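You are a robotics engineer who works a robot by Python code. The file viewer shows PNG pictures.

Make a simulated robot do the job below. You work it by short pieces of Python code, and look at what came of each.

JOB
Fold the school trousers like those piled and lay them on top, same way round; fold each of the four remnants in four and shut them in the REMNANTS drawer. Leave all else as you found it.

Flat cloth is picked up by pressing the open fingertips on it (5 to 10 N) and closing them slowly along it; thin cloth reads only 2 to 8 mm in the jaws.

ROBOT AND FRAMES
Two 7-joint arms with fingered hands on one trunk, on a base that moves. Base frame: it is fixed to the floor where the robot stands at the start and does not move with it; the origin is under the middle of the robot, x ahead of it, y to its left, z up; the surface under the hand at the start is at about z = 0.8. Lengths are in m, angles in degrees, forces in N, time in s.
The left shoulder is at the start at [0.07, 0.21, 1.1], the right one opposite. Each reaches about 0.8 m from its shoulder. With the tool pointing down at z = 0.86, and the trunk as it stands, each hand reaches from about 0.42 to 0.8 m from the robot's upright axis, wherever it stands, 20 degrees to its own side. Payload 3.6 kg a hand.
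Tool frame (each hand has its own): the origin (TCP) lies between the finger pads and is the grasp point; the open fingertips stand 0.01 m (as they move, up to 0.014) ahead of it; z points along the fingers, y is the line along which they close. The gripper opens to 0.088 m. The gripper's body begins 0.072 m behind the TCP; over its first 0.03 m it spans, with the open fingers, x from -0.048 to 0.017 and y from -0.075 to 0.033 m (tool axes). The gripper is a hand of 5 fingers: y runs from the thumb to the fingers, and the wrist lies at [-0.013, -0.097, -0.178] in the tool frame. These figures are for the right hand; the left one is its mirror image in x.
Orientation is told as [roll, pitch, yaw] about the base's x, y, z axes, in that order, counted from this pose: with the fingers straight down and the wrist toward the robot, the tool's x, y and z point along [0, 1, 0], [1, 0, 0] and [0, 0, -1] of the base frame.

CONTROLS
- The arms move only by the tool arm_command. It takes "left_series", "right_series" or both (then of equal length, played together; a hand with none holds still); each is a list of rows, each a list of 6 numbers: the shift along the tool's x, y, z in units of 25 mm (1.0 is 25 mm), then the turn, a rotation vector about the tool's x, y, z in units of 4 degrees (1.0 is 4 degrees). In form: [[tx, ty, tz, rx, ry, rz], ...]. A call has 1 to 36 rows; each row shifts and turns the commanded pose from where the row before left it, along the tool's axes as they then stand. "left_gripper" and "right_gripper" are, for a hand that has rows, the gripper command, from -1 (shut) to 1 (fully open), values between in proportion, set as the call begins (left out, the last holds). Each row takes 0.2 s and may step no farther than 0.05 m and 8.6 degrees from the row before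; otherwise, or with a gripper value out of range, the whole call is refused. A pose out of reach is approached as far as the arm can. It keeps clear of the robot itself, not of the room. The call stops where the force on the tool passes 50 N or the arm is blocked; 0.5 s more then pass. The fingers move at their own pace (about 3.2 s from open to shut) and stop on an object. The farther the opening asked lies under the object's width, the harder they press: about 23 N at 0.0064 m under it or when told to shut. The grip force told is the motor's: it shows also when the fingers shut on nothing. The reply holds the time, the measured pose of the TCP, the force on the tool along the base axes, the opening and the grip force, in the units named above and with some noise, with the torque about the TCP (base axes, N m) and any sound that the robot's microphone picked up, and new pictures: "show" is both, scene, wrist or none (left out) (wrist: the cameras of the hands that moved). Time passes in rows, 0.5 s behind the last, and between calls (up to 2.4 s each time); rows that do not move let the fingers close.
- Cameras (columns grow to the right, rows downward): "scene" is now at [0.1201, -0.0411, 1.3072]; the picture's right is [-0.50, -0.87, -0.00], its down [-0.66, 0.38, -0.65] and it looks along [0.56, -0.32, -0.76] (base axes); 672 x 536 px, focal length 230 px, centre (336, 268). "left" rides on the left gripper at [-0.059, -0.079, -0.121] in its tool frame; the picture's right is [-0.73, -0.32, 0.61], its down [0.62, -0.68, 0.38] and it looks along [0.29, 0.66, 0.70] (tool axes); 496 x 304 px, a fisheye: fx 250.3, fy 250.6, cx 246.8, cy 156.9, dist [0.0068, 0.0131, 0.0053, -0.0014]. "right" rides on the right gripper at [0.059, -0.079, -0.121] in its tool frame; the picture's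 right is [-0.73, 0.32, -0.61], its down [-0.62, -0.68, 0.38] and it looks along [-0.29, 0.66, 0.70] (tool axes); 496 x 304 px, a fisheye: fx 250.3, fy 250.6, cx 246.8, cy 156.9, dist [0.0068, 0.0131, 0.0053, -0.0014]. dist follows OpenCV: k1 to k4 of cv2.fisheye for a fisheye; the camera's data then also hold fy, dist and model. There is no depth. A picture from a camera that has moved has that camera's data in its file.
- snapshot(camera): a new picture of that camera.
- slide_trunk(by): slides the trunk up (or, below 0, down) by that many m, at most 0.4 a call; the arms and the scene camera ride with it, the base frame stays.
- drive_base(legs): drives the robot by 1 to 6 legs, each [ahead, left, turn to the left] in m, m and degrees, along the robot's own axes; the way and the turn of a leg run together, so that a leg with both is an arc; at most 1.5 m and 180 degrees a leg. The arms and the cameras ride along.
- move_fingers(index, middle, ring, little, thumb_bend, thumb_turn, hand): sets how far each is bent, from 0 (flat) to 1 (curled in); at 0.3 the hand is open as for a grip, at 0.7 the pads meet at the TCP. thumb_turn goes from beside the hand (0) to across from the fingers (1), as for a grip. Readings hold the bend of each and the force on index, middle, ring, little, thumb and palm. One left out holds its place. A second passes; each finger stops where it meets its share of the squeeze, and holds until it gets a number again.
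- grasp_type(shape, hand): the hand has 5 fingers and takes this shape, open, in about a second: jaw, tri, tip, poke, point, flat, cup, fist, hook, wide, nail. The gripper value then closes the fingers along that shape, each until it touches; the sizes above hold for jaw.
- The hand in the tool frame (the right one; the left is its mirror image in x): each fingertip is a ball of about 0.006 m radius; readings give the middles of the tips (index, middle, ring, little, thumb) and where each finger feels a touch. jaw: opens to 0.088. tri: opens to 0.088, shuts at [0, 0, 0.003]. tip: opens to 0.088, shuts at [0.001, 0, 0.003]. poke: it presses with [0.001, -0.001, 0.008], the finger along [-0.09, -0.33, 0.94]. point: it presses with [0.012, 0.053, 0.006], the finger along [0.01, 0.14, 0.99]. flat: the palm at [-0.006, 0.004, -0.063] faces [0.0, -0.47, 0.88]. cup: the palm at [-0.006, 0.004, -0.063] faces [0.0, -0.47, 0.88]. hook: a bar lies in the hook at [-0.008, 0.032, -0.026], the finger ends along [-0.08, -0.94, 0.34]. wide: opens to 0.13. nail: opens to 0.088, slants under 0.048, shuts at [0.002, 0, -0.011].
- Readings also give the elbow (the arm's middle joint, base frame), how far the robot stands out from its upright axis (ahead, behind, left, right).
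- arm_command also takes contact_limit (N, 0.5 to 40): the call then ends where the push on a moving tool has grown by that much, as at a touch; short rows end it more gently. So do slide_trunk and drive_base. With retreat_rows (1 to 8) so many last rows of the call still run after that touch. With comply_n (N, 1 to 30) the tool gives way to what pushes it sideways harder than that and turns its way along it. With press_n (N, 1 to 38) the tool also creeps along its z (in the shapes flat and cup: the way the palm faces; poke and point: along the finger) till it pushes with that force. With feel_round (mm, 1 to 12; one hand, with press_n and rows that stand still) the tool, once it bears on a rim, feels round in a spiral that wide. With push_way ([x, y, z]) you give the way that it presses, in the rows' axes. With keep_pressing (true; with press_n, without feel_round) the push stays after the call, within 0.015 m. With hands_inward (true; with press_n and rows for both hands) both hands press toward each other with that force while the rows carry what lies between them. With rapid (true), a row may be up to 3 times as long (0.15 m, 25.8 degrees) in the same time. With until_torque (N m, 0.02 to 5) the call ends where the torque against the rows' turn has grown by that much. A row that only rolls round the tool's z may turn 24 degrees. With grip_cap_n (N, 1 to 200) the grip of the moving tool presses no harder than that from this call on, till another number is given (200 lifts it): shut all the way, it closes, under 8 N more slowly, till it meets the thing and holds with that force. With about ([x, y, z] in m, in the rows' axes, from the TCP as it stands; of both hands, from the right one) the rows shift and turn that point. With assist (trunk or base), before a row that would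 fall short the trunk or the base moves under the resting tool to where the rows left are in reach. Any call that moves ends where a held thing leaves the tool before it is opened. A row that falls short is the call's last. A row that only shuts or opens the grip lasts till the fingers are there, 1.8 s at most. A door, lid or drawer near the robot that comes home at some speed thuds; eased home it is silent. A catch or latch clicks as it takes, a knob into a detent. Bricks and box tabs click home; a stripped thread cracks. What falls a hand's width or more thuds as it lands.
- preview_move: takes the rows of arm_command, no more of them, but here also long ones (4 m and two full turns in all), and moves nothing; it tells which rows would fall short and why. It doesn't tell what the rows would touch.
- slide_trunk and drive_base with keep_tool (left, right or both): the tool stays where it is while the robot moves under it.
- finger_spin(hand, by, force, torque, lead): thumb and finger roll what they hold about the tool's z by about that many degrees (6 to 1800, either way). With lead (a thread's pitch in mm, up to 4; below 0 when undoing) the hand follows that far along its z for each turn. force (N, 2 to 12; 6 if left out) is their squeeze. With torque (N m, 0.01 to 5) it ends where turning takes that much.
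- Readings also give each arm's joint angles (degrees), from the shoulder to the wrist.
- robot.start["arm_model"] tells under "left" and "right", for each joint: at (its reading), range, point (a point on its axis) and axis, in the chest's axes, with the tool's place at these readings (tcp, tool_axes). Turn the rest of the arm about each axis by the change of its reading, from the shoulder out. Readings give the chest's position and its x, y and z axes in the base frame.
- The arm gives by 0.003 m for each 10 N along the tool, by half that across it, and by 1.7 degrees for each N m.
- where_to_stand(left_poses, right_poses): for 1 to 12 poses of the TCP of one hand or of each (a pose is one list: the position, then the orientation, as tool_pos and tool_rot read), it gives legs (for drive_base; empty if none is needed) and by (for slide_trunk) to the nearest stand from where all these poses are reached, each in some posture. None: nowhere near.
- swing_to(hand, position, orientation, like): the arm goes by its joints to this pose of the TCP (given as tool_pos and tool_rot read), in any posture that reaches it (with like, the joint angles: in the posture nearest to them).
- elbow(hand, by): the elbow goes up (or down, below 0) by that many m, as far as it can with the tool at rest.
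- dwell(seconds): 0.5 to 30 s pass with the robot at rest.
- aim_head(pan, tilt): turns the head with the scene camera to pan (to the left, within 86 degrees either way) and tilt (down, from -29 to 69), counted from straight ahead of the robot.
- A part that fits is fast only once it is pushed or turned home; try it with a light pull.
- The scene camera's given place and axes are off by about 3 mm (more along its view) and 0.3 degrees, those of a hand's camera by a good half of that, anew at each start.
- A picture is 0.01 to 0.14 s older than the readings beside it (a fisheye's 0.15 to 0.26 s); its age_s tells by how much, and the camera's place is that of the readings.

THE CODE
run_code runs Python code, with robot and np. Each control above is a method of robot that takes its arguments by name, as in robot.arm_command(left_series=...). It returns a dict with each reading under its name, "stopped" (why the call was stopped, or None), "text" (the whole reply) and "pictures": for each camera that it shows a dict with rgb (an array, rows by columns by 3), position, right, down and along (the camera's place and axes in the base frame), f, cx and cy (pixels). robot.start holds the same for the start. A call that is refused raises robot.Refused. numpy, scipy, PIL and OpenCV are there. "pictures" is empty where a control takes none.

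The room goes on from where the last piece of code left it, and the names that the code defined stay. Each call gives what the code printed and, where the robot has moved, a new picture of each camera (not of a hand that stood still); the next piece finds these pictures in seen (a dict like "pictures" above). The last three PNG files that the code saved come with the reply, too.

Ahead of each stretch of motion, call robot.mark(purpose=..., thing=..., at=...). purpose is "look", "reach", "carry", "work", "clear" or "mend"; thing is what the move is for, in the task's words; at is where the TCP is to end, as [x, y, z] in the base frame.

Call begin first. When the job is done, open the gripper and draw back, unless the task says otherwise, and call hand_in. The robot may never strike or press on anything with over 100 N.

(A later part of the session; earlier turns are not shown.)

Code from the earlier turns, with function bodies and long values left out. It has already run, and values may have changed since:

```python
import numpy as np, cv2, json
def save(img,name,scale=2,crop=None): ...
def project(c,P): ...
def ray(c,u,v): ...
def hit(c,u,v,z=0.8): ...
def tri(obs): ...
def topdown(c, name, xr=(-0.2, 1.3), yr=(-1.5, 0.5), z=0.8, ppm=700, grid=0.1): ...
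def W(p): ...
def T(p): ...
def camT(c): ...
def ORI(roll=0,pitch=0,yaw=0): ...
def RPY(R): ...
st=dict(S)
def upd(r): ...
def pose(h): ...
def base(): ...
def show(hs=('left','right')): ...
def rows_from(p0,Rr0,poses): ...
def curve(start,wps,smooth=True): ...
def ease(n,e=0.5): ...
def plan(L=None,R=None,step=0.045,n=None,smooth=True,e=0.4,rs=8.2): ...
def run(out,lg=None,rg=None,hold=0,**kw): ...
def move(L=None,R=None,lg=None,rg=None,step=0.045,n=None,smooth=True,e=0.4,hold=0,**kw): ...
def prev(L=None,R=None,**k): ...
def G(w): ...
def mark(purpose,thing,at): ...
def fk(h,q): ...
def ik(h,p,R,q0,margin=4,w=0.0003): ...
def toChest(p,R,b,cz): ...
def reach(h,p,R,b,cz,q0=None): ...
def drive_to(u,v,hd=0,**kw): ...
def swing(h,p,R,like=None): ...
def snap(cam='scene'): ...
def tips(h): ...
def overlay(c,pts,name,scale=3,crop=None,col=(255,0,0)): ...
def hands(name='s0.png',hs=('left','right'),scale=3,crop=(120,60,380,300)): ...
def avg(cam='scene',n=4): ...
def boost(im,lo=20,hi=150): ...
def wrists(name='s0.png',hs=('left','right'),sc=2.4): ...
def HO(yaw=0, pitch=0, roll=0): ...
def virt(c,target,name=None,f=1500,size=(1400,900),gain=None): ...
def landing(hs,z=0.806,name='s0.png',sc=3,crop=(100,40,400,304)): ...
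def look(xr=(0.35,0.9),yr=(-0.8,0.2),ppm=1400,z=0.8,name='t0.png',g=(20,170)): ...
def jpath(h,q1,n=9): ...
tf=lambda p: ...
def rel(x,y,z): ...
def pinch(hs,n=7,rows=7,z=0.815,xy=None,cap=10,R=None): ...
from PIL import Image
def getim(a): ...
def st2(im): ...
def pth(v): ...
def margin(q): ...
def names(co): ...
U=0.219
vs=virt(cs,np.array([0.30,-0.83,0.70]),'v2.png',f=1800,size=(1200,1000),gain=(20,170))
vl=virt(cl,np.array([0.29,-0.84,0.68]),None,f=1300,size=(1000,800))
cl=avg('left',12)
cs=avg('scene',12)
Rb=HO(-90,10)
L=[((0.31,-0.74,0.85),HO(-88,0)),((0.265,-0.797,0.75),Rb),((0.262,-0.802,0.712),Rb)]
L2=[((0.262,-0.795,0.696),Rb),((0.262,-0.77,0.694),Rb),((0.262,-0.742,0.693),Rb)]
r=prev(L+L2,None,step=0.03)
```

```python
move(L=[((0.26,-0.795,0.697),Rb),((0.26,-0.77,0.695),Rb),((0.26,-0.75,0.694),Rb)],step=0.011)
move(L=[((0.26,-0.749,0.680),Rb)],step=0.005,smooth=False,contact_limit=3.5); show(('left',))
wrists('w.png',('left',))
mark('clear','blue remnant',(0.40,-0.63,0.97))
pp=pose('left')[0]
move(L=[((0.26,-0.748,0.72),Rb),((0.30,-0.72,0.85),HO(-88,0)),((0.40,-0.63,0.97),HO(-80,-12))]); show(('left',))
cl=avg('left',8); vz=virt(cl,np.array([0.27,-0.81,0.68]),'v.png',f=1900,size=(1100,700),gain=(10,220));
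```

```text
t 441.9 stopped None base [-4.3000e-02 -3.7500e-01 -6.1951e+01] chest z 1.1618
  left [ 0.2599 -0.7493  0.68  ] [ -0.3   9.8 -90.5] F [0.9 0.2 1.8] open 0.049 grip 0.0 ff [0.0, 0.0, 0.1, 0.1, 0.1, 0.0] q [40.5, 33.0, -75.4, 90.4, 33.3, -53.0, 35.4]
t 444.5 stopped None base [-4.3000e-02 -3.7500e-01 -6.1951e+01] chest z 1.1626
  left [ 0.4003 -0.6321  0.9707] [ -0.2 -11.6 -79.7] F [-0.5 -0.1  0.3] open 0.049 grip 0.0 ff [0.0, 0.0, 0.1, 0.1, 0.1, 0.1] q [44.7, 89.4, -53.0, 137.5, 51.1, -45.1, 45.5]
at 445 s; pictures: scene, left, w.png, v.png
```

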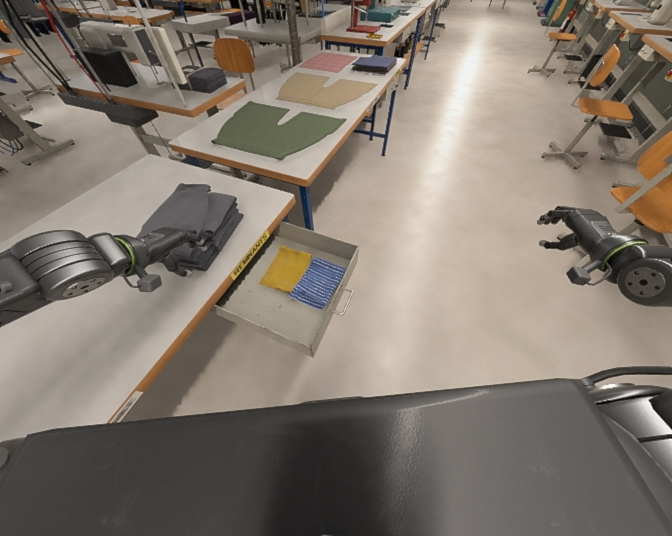

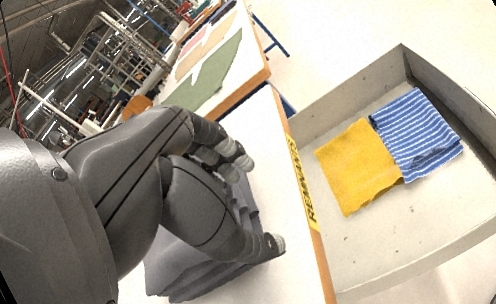

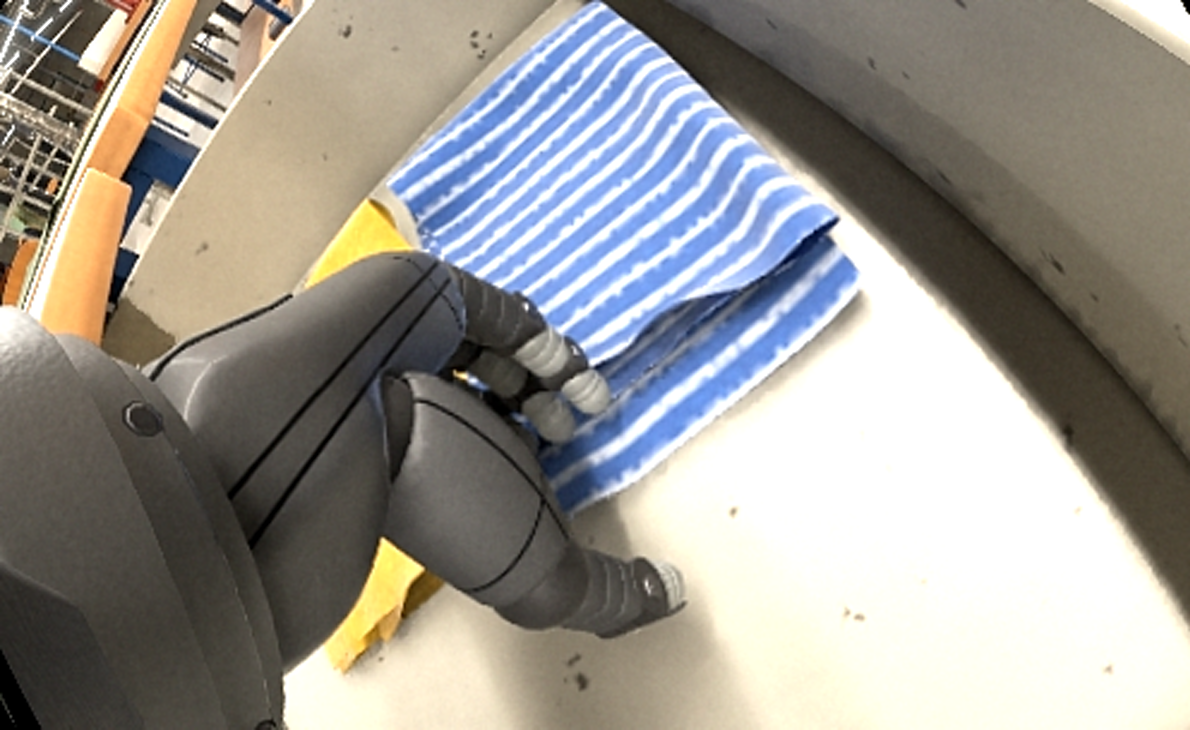

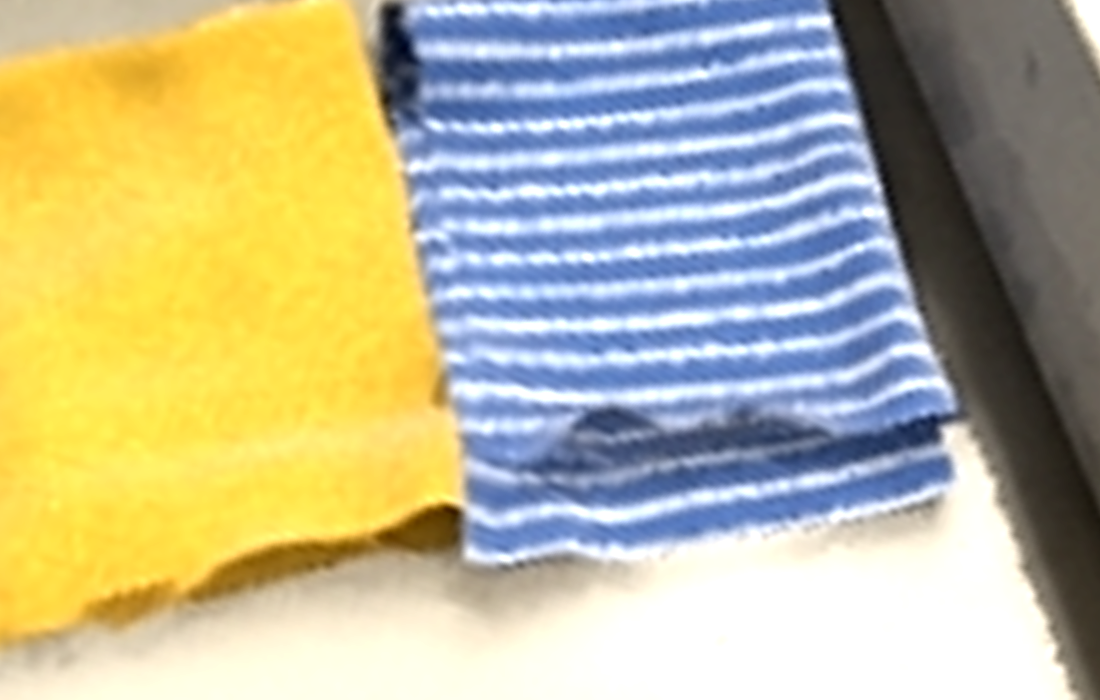

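```python
mark('reach','teal and purple remnants',(0.75,0.3,1.0))
upd(robot.slide_trunk(by=0.10))
drive_to(0.24,0.22,0); show(('left','right'))
cs=look((0.5,1.2),(-0.1,0.65),1500,0.815,'t0.png',(5,130))
cl=avg('left',8)
```

```text
t 450.6 stopped None base [ 0.243  0.218 -0.851] chest z 1.2616
  left [0.6824 0.481  1.0708] [ -0.1 -11.6 -18.4] F [-0.2 -0.2  0.4] open 0.049 grip 0.1 ff [0.1, 0.0, 0.0, 0.0, 0.0, 0.0] q [53.0, 89.7, -61.2, 137.6, 51.3, -45.0, 45.5]
  right [ 0.6594 -0.2705  1.1014] [ -0.5 -35.1  -5.6] F [ 0.7 -0.2 -0.8] open 0.0319 grip 0.0 ff [0.0, 0.0, 0.0, 0.0, 0.1, 0.0] q [-8.8, 134.5, -50.9, 125.5, 121.3, 50.0, -0.8]
at 451 s; pictures: scene, right, left, t0.png
```

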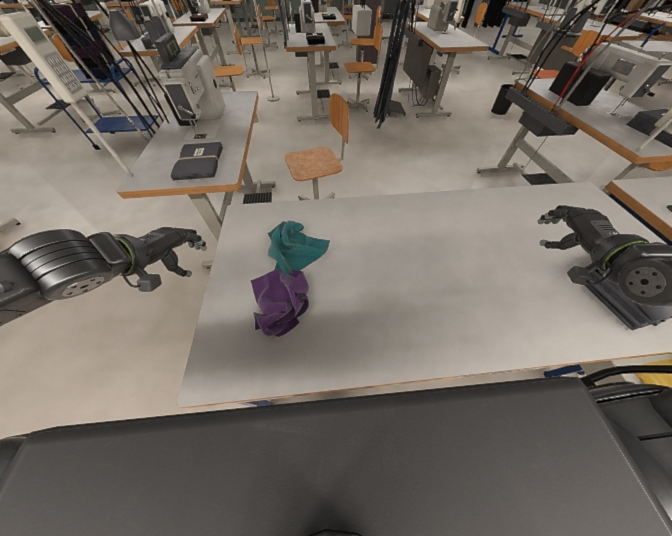

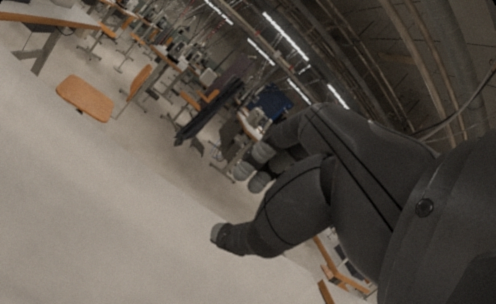

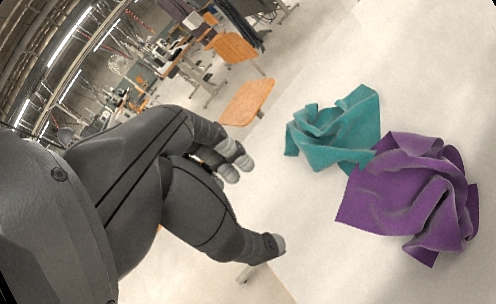

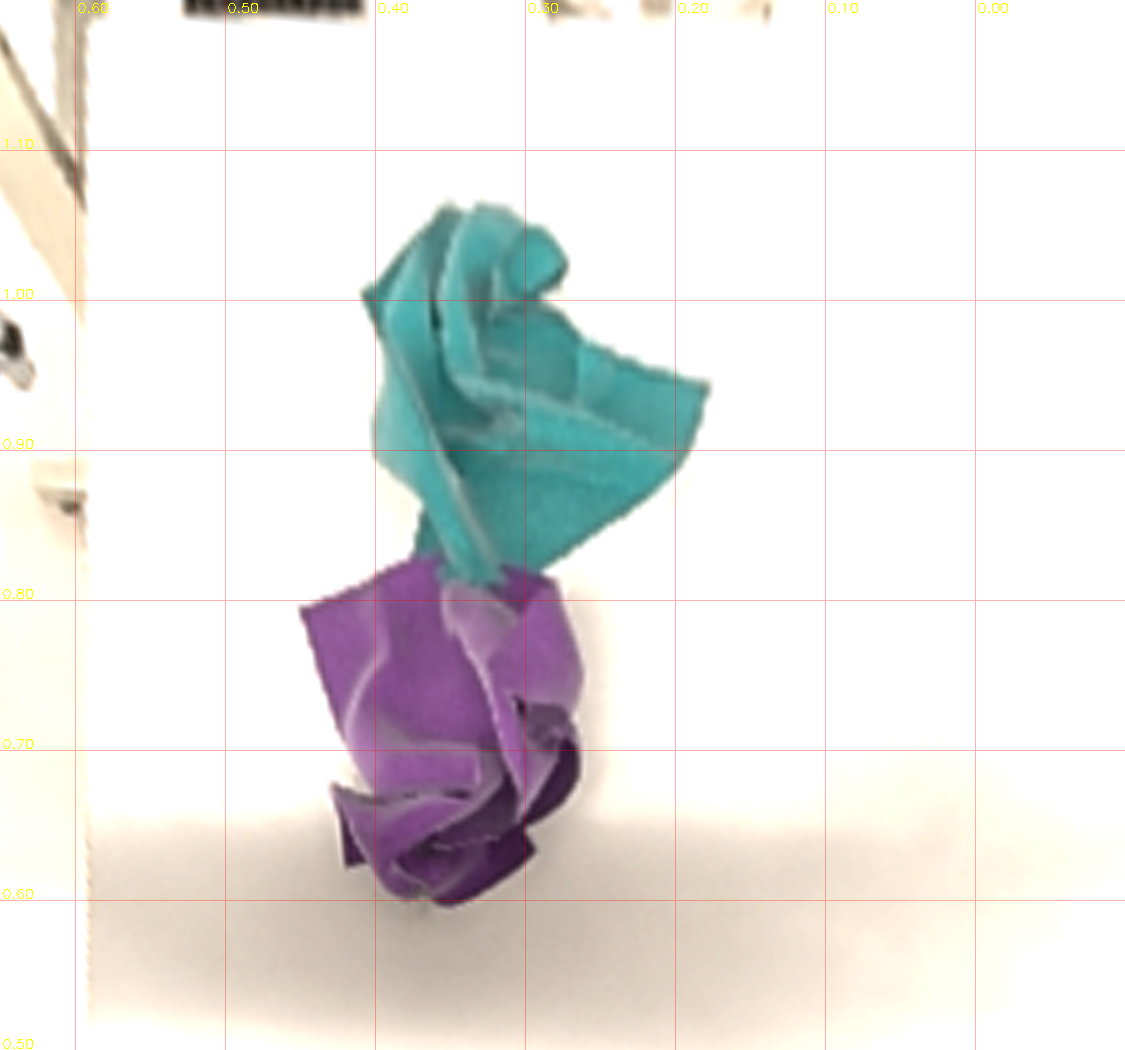

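```python
cl=avg('left',16)
def gam(im,g=0.7,hi=235):
    return (np.clip(im.astype(float)/hi,0,1)**g*255).astype(np.uint8)
vp=virt(cl,np.array([0.72,0.35,0.82]),None,f=1500,size=(1100,900)); Image.fromarray(gam(vp['rgb'],0.75,200)).save('v.png')
vt=virt(cl,np.array([0.94,0.31,0.82]),None,f=2100,size=(1100,900)); Image.fromarray(gam(vt['rgb'],0.9,220)).save('v1.png')
cs=avg('scene',16)
vh=virt(cs,np.array([0.80,0.33,0.82]),None,f=2200,size=(900,1100)); Image.fromarray(gam(vh['rgb'],0.7,160)).save('v2.png')
```

```text
at 451 s; pictures: v.png, v1.png, v2.png
```

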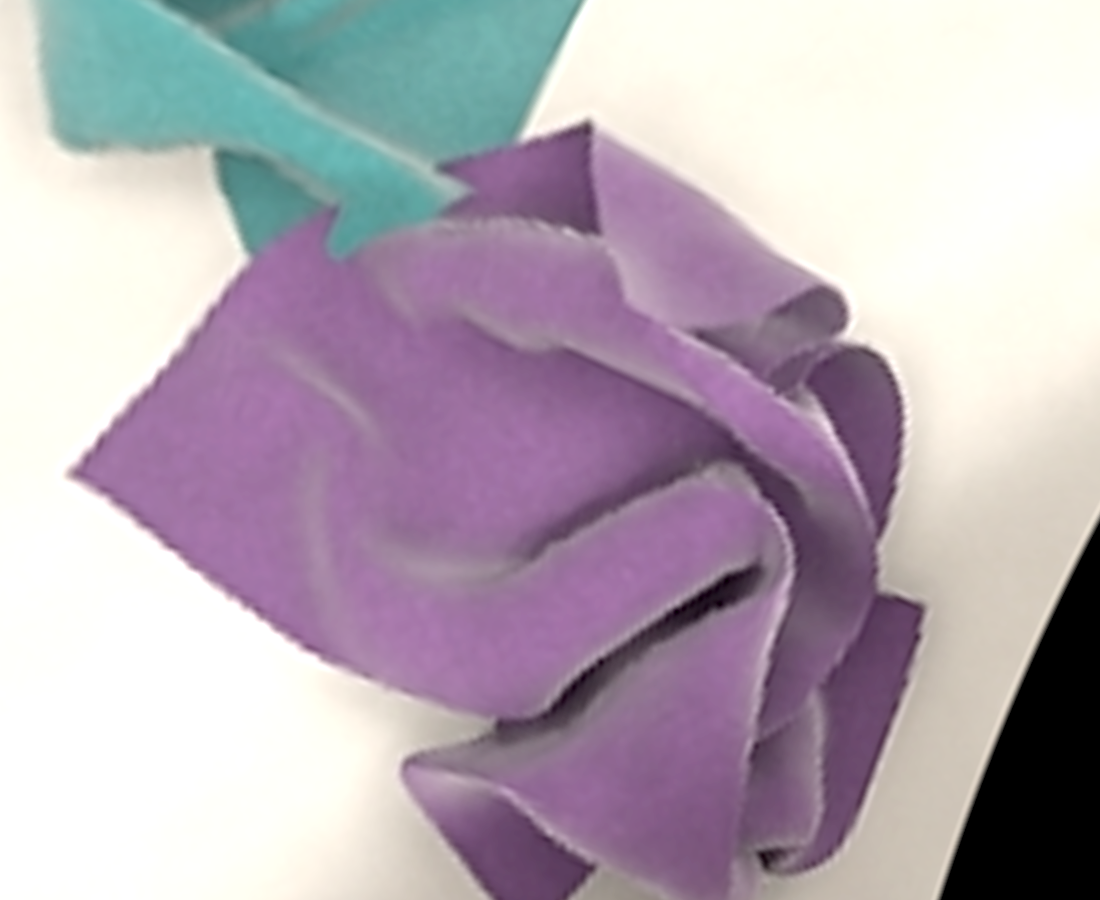

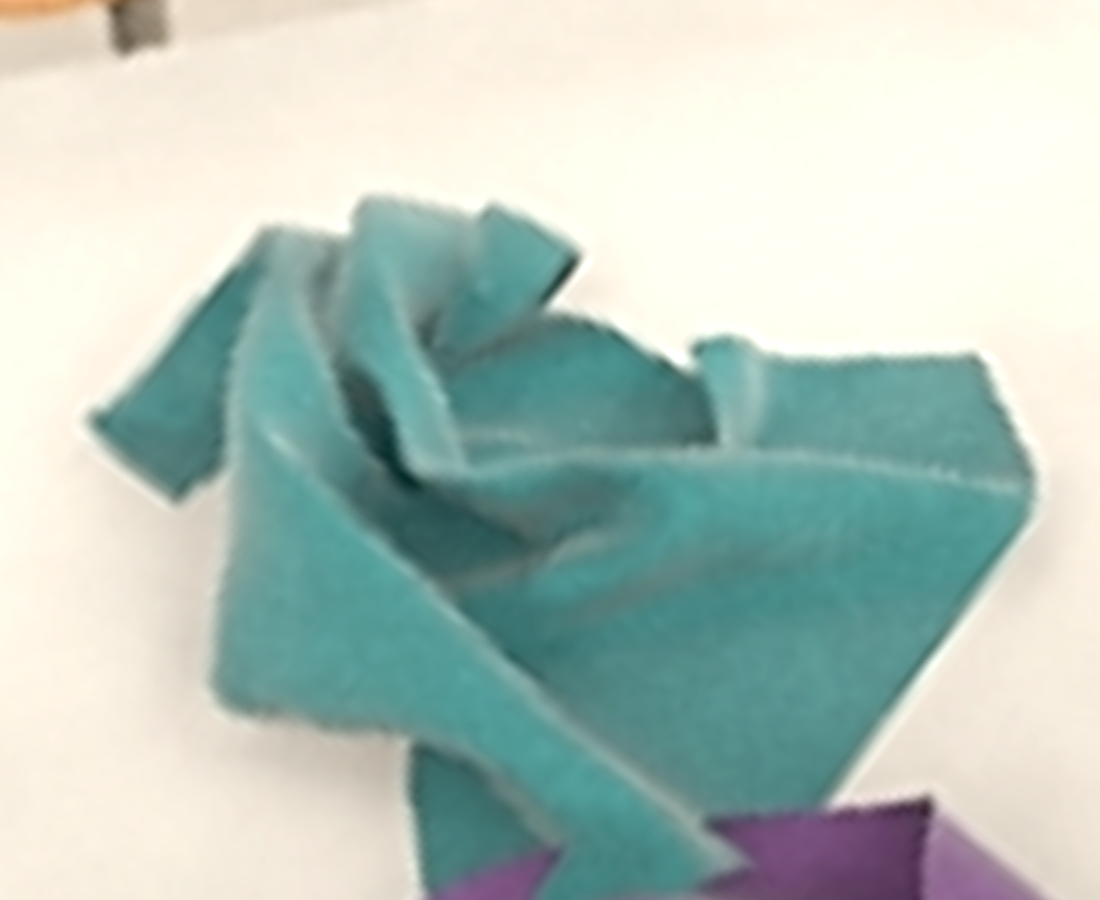

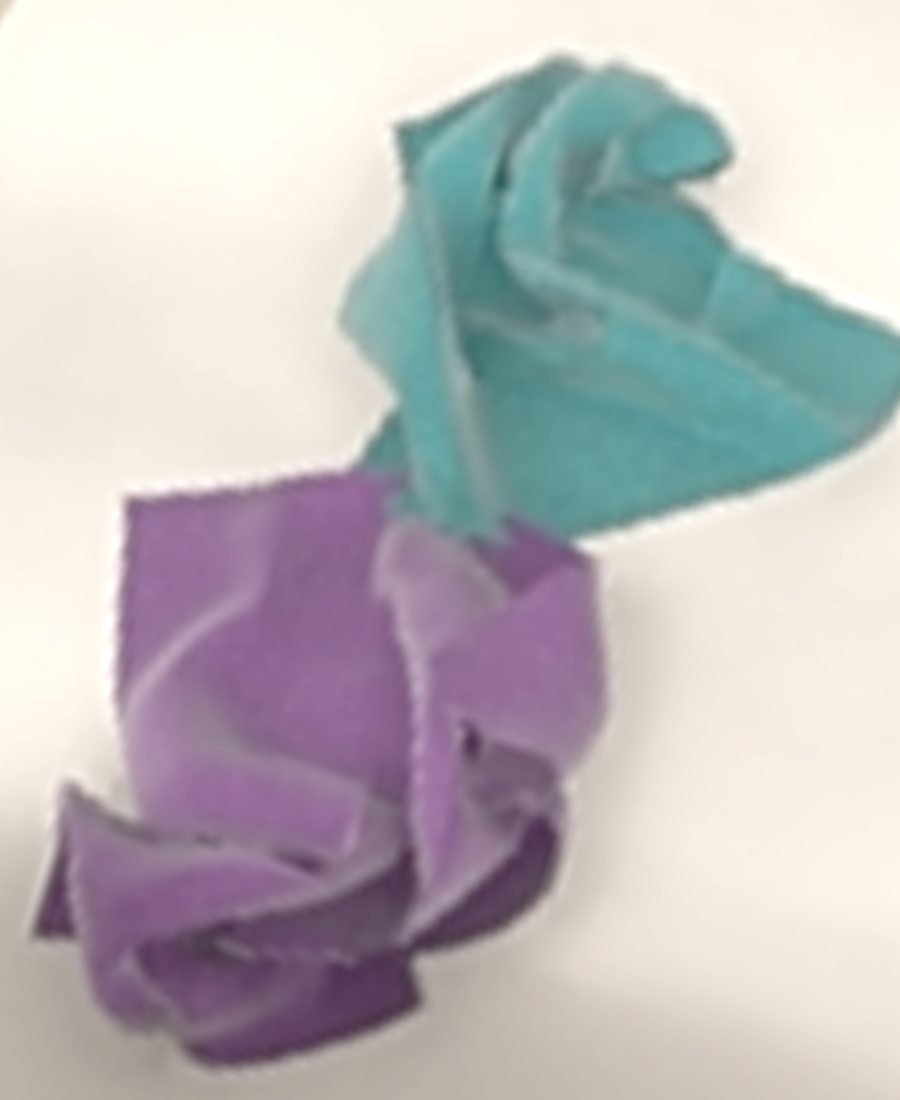

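```python
print(tri([(vp,70,472),(vh,127,497)]))
for p in ((70,472),(250,258),(310,648),(925,605)): print(p,hit(vp,*p,0.802).round(4))
for p in ((127,497),(360,470),(118,700),(37,937),(420,1000)): print(p,hit(vh,*p,0.802).round(4))
print('foot',hit(cs,258,404,0.03).round(3),hit(cs,563,373,0.03).round(3))
print(st['text'][-400:])
```

```text
(array([0.80467848, 0.45766583, 0.7964987 ]), [array([-3.2, -6.5]), array([-1.7,  5.2])])
(70, 472) [0.7989 0.4578 0.802 ]
(250, 258) [0.8331 0.3809 0.802 ]
(310, 648) [0.7159 0.4298 0.802 ]
(925, 605) [0.6323 0.2897 0.802 ]
(127, 497) [0.8035 0.4558 0.802 ]
(360, 470) [0.8386 0.3757 0.802 ]
(118, 700) [0.7196 0.4283 0.802 ]
(37, 937) [0.6277 0.4222 0.802 ]
(420, 1000) [0.6398 0.2958 0.802 ]
foot [0.514 0.616 0.03 ] [ 0.492 -1.12   0.03 ]
right_joint angles: [-8.8, 134.5, -50.9, 125.5, 121.3, 50.0, -0.8]
right_elbow: [0.251, -0.34, 1.456]
trunk travel left (down, up): [-0.798, 0.142]
robot x, y, heading: [0.3042, 0.1169, -21.7]
stands out: [0.49, 0.27, 0.58, 0.53]
chest position: [0.3054, 0.1171, 1.2616]
chest axes: [[0.93, -0.3675, -0.0013], [0.3675, 0.93, -0.0005], [0.0014, 0.0, 1.0]]
head pan, tilt: [-5.1, 55.0]
cut short: leg 1
at 451 s; pictures: none, as the robot has not moved
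```

```python
print(st['text'][:300]); print({k:v for k,v in st.items() if k not in ('text','pictures') and not k.startswith(('left','right'))})
```

```text
time: 450.6
left_tool_pos: [0.8089, 0.2066, 1.0708]
left_tool_rot: [-0.1, -11.6, -39.2]
left_force: [-0.2, -0.1, 0.4]
left_wrist_torque: [0.03, -0.01, 0.04]
left_opening: 0.049
left_grasp_force: 0.1
left_shape: jaw
left_bend: [0.47, 0.48, 0.47, 0.47, 0.49, 1.0]
left_finger forces: [0.1, 0.0, 0.0, 0.
{'stopped': None, 'time': 450.6, 'trunk travel left (down, up)': [-0.798, 0.142], 'robot x, y, heading': [0.3042, 0.1169, -21.7], 'stands out': [0.49, 0.27, 0.58, 0.53], 'chest position': [0.3054, 0.1171, 1.2616], 'chest axes': [[0.93, -0.3675, -0.0013], [0.3675, 0.93, -0.0005], [0.0014, 0.0, 1.0]], 'head pan, tilt': [-5.1, 55.0], 'arm_model': {'left': {'at': [130.45, -7.37, -115.04, 64.01, -75.0, 68.86, -112.17], 'range': [[-66.0, 170.0], [-23.0, 147.0], [-147.0, 147.0], [2.0, 144.0], [-164.0, 164.0], [-81.0, 81.0], [-172.0, 172.0]], 'point': [[0.0676, 0.1444, 0.0], [0.0676, 0.2123, -0.0001], [0.1369, 0.2006, 0.0593], [0.3041, 0.1472, 0.1863], [0.3679, 0.0748, 0.2015], [0.4665, -0.0963, 0.1871], [0.4997, -0.0964, 0.1433]], 'axis': [[0.0, -1.0, 0.0019], [-0.6504, 0.0014, 0.7596], [-0.7533, 0.1271, -0.6453], [0.6306, 0.4185, -0.6537], [-0.4982, 0.864, 0.0726], [0.7381, 0.3787, 0.5584], [-0.604, 0.0022, 0.797]], 'slides': [False, False, False, False, False, False, False], 'tcp': [0.5639, -0.1094, 0.0096], 'tool_axes': [[0.0003, 1.0, -0.0026], [1.0, -0.0003, 0.0028], [0.0028, -0.0026, -1.0]]}, 'right': {'at': [7.76, 132.23, -34.73, 129.45, 81.89, -14.72, 43.15], 'range': [[-66.0, 170.0], [-23.0, 147.0], [-147.0, 147.0], [2.0, 144.0], [-164.0, 164.0], [-81.0, 81.0], [-172.0, 172.0]], 'point': [[0.0676, -0.1403, 0.0006], [0.0676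, -0.2082, 0.0007], [0.0591, -0.2763, 0.0621], [0.0647, -0.4462, 0.1965], [0.1469, -0.4537, 0.1444], [0.2919, -0.4193, 0.0139], [0.3251, -0.4194, -0.0299]], 'axis': [[0.0, -1.0, 0.0019], [-0.9905, -0.0003, -0.1373], [-0.0923, -0.7393, 0.6671], [0.4808, 0.5536, 0.68], [0.7319, 0.1737, -0.6589], [0.5459, -0.7282, 0.4144], [0.6043, -0.0005, -0.7968]], 'slides': [False, False, False, False, False, False, False], 'tcp': [0.3893, -0.4069, -0.1636], 'tool_axes': [[-0.0012, 1.0, -0.0015], [1.0, 0.0012, 0.0031], [0.0031, -0.0015, -1.0]]}}, 'stopped in row 7 (left hand)': "the force on the tool changed by as much as was asked; the commanded pose now lies on the row's line, as far along as the tool got", 'stopped in row 4 (right hand)': "the force on the tool changed by as much as was asked; the commanded pose now lies on the row's line, as far along as the tool got", 'cut short': 'leg 1'}
at 451 s; pictures: none, as the robot has not moved
```

```python
mark('reach','purple remnant: corner',(0.785,0.421,0.812))
L=[((0.75,0.45,0.95),HO(-52,-5)),((0.785,0.421,0.84),HO(-71,0))]
r=prev(L+[((0.785,0.421,0.81),HO(-71,0))],None); print(r['text'][:60])
move(L=L,lg=G(0.034)); show(('left',))
landing(('left',),0.802,'s0.png')
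```

```text
9 rows: every row is in reach
left fingertips at the last pose, as now bent (base frame): [[0.877, 0.082, 0.806], [0.892, 0.082, 0.807], [0.905, 0.082, 0.81], [0.918, 0.079, 0.82], [0.884, 0.144, 0.808]]
every row is in reach
left fingertips at the last pose, as n
t 452.8 stopped None base [ 0.243  0.217 -0.851] chest z 1.2621
  left [0.7843 0.4195 0.84  ] [ -0.2  -0.1 -71.1] F [0.2 0.4 0.8] open 0.0347 grip 0.0 ff [0.0, 0.0, 0.0, 0.0, 0.0, 0.0] q [49.9, 44.1, -70.0, 72.0, 99.4, -49.5, -60.7]
at 453 s; pictures: scene, left, s0.png
```

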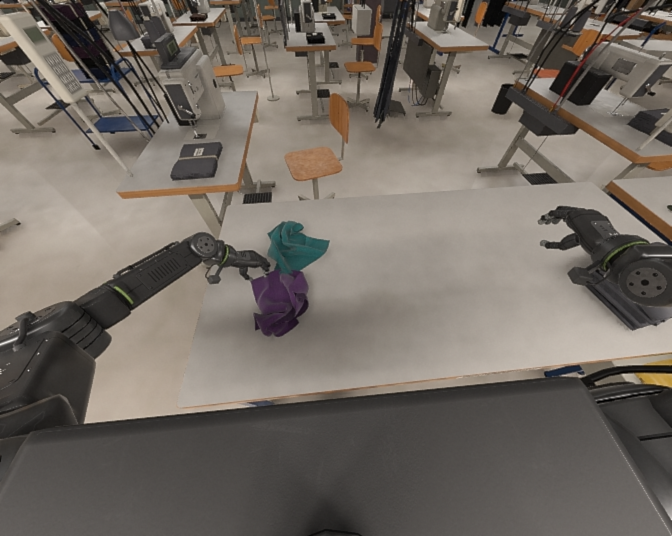

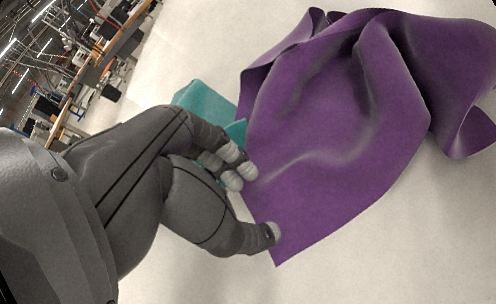

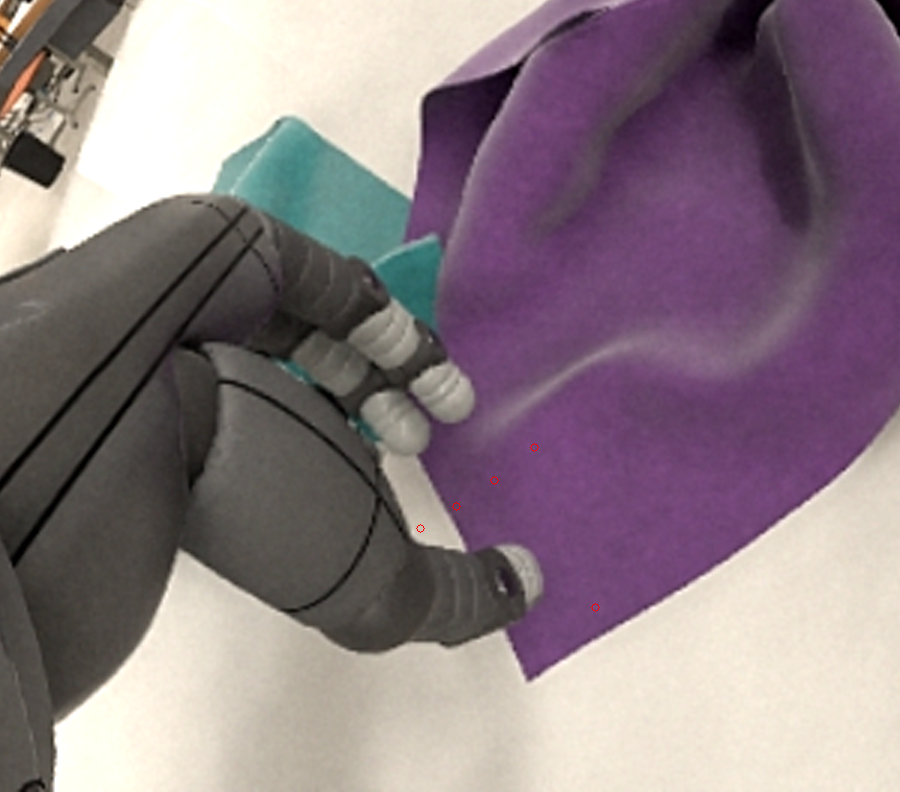

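```python
pinch(('left',),n=7,rows=7,z=0.815,xy={'left':(0.7845,0.4195)},cap=10)
mark('work','purple remnant: lift by its corner to shake out the crumples',(0.78,0.32,1.25))
move(L=[((0.783,0.417,0.85),HO(-71,0)),((0.76,0.39,0.93),HO(-62,-6)),((0.745,0.365,1.02),HO(-45,-18))],step=0.025); show(('left',)); print(st['left_fingertips'])
wrists('w.png',('left',))
cs=avg(); vh=virt(cs,np.array([0.78,0.34,0.90]),None,f=1600,size=(900,1000)); Image.fromarray(gam(vh['rgb'],0.7,170)).save('v2.png')
```

```text
shut left [0.7856 0.4201 0.8105] [0.2, 1.7, 5.9] 0.0 9.9 [[-0.006, 0.001, 0.0029], [0.0097, -0.0024, 0.0029]] [0.0009, -0.0021, 0.0031]
t 460.5 stopped None base [ 0.243  0.218 -0.851] chest z 1.2619
  left [0.7436 0.3649 1.0187] [  0.  -17.8 -45.1] F [-0.2  0.5 -0.5] open 0.0 grip 2.4 ff [0.1, 0.0, 0.0, 0.0, 0.0, 0.1] q [49.4, 64.2, -62.3, 119.6, 61.0, -35.4, 11.9]
[[-0.0056, 0.0007, 0.0026], [0.01, 0.0016, 0.0035], [0.0222, 0.0021, 0.0005], [0.0371, 0.0042, -0.0103], [0.0014, -0.0057, 0.0036]]
at 462 s; pictures: scene, left, w.png, v2.png
```

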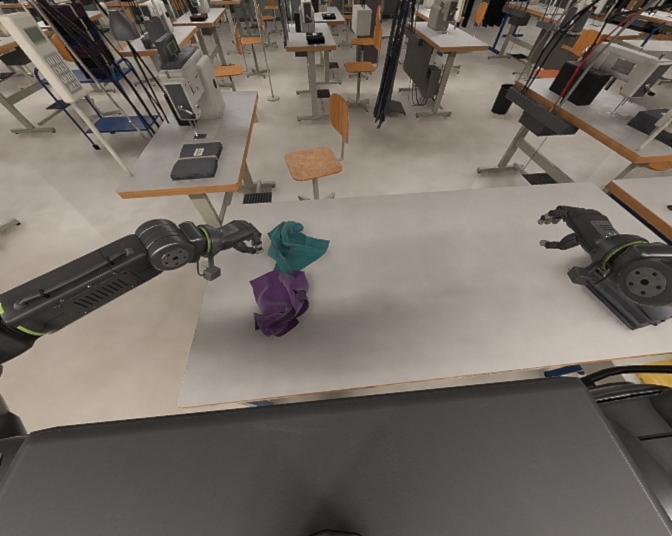

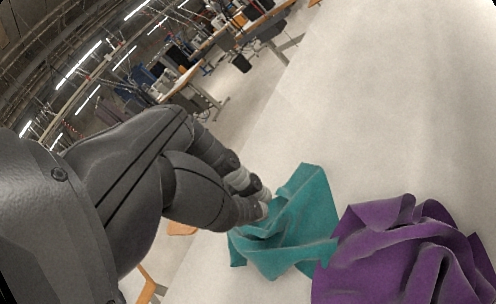

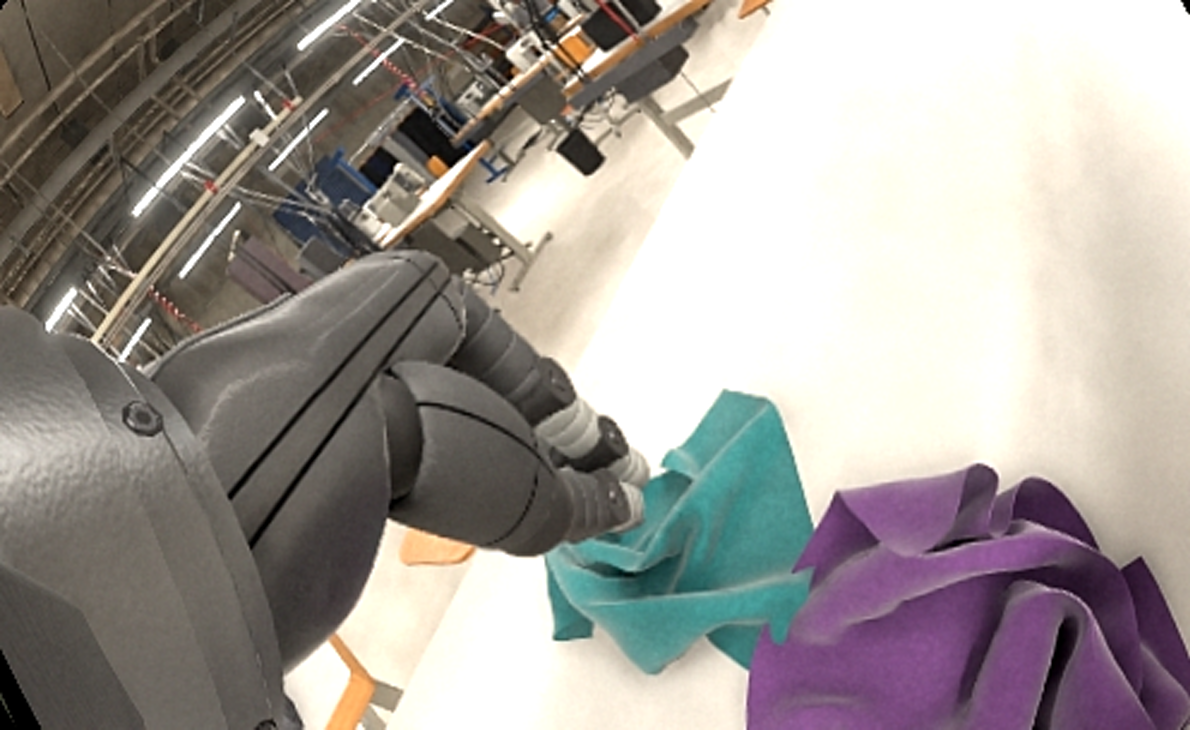

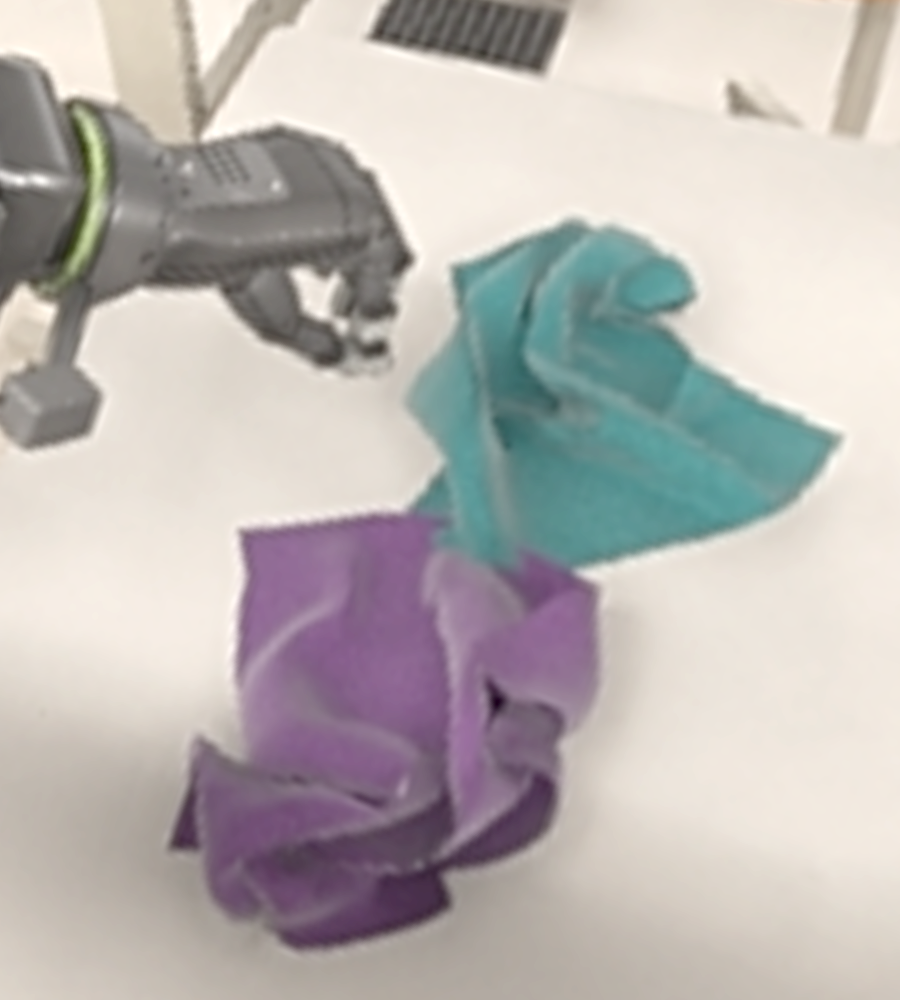

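```python
mark('mend','purple remnant: corner',(0.785,0.415,0.812))
L=[((0.77,0.40,0.92),HO(-63,-6)),((0.784,0.414,0.838),HO(-71,-2))]
move(L=L,lg=G(0.044),step=0.028); show(('left',))
landing(('left',),0.802,'s0.png'); print(st['left_fingertips'])
```

```text
t 464.1 stopped None base [ 0.243  0.218 -0.851] chest z 1.2618
  left [0.7847 0.4132 0.8378] [ -0.   -2.2 -71.1] F [0.1 0.4 1.1] open 0.0439 grip 0.1 ff [0.0, 0.0, 0.0, 0.0, 0.1, 0.1] q [48.5, 43.8, -68.6, 71.8, 100.8, -48.4, -62.6]
[[-0.0041, 0.0285, 0.0028], [0.0088, 0.0277, 0.0027], [0.0226, 0.0281, -0.0005], [0.0357, 0.0303, -0.0098], [-0.0007, -0.0287, 0.0022]]
at 464 s; pictures: scene, left, s0.png
```

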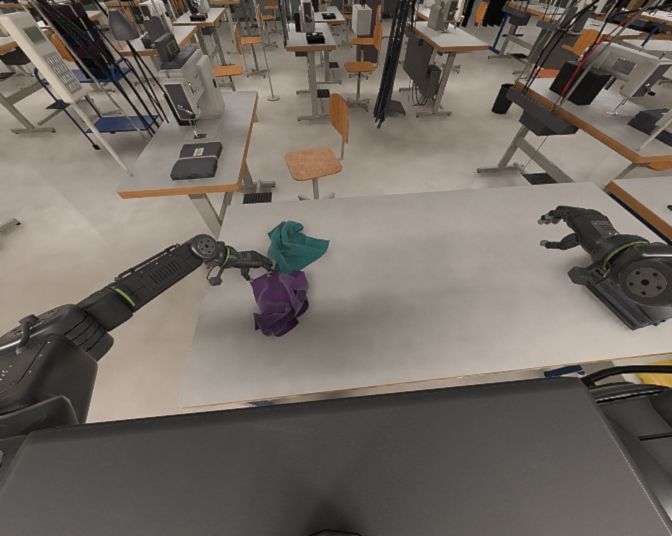

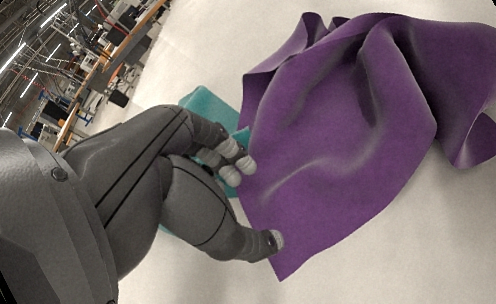

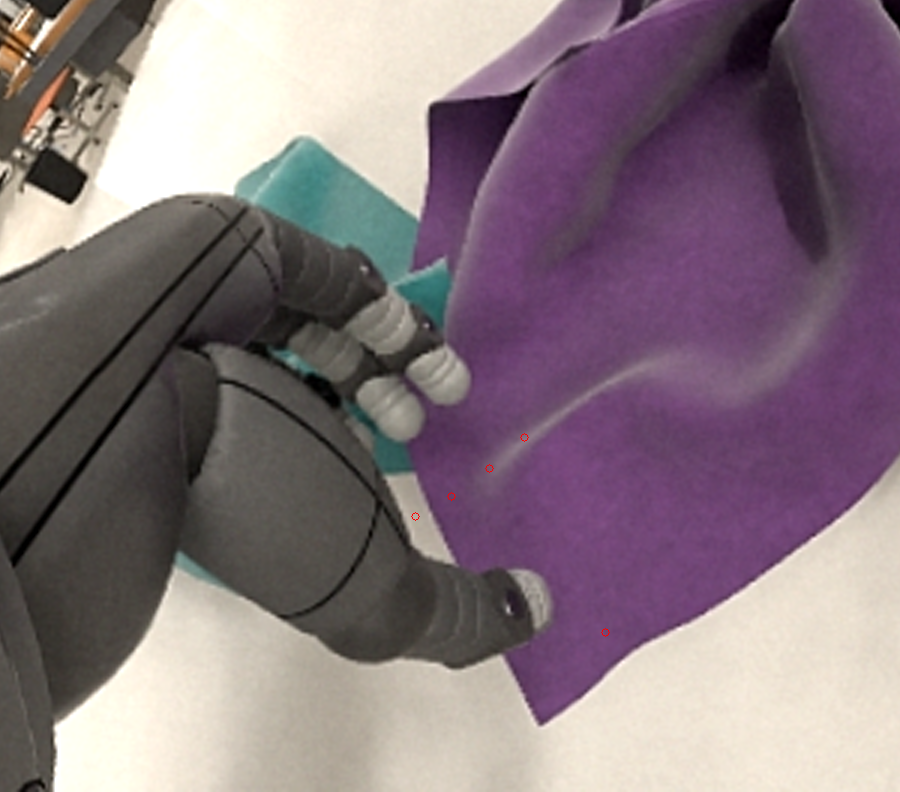

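```python
pinch(('left',),n=8,rows=9,z=0.815,xy={'left':(0.7835,0.412)},cap=10)
move(L=[((0.782,0.410,0.845),HO(-71,-2))],step=0.018); show(('left',)); print(st['left_fingertips'])
wrists('w.png',('left',))
```

```text
shut left [0.7842 0.412  0.8111] [-0.9, 1.7, 7.2] 0.0 10.1 [[-0.0061, -0.001, 0.0022], [0.0103, 0.0011, 0.0028]] [0.0014, -0.0125, 0.0035]
t 470.9 stopped None base [ 0.243  0.218 -0.851] chest z 1.2618
  left [0.7816 0.41   0.8417] [  0.1  -2.1 -71.1] F [0.4 0.7 0.2] open 0.0 grip 10.1 ff [0.0, 0.0, 0.0, 0.0, 0.1, 0.1] q [48.0, 44.3, -67.9, 73.9, 99.1, -48.4, -60.6]
[[-0.0061, -0.001, 0.0022], [0.0103, 0.0011, 0.0028], [0.0231, -0.0018, -0.0005], [0.0346, 0.0, -0.0104], [0.0007, -0.0116, 0.0034]]
at 471 s; pictures: scene, left, w.png
```

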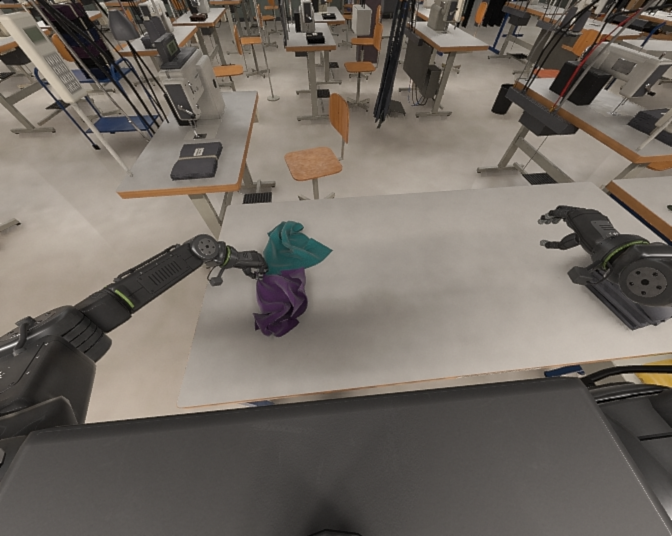

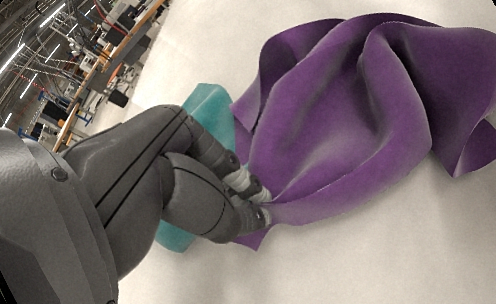

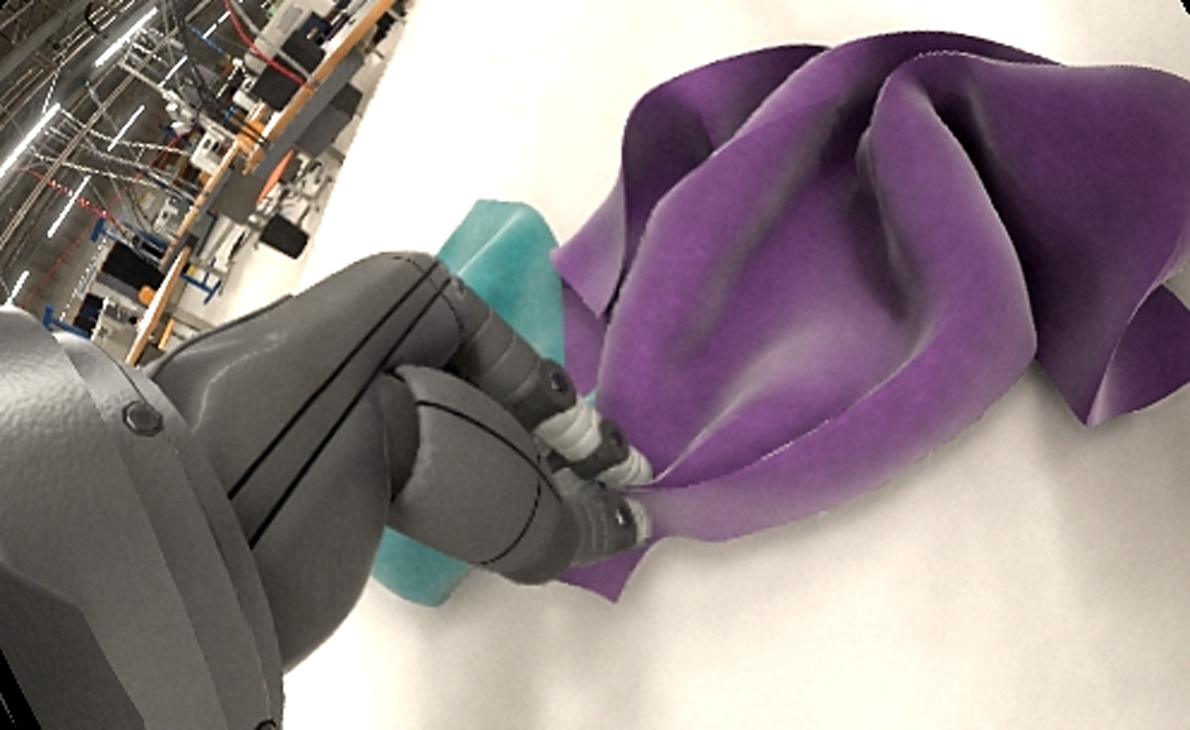

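```python
mark('work','purple remnant: lift by its corner to shake out the crumples',(0.78,0.32,1.25))
move(L=[((0.765,0.395,0.90),HO(-65,-5)),((0.745,0.375,0.96),HO(-54,-12))],step=0.025); show(('left',)); print(st['left_fingertips'])
wrists('w.png',('left',))
cs=avg(); vh=virt(cs,np.array([0.78,0.34,0.88]),None,f=1600,size=(900,1000)); Image.fromarray(gam(vh['rgb'],0.7,170)).save('v2.png')
```

```text
t 472.9 stopped None base [ 0.243  0.218 -0.851] chest z 1.2617
  left [0.7454 0.3746 0.9599] [ -0.1 -12.  -54. ] F [ 0.   0.2 -0.5] open 0.0 grip 9.9 ff [0.0, 0.0, 0.1, 0.1, 0.0, 0.1] q [49.9, 60.6, -67.5, 108.9, 78.1, -35.1, -13.3]
[[-0.0061, -0.001, 0.0022], [0.0103, 0.0011, 0.0028], [0.0231, -0.0018, -0.0005], [0.0346, 0.0, -0.0104], [0.0022, -0.0117, 0.0026]]
at 474 s; pictures: scene, left, w.png, v2.png
```

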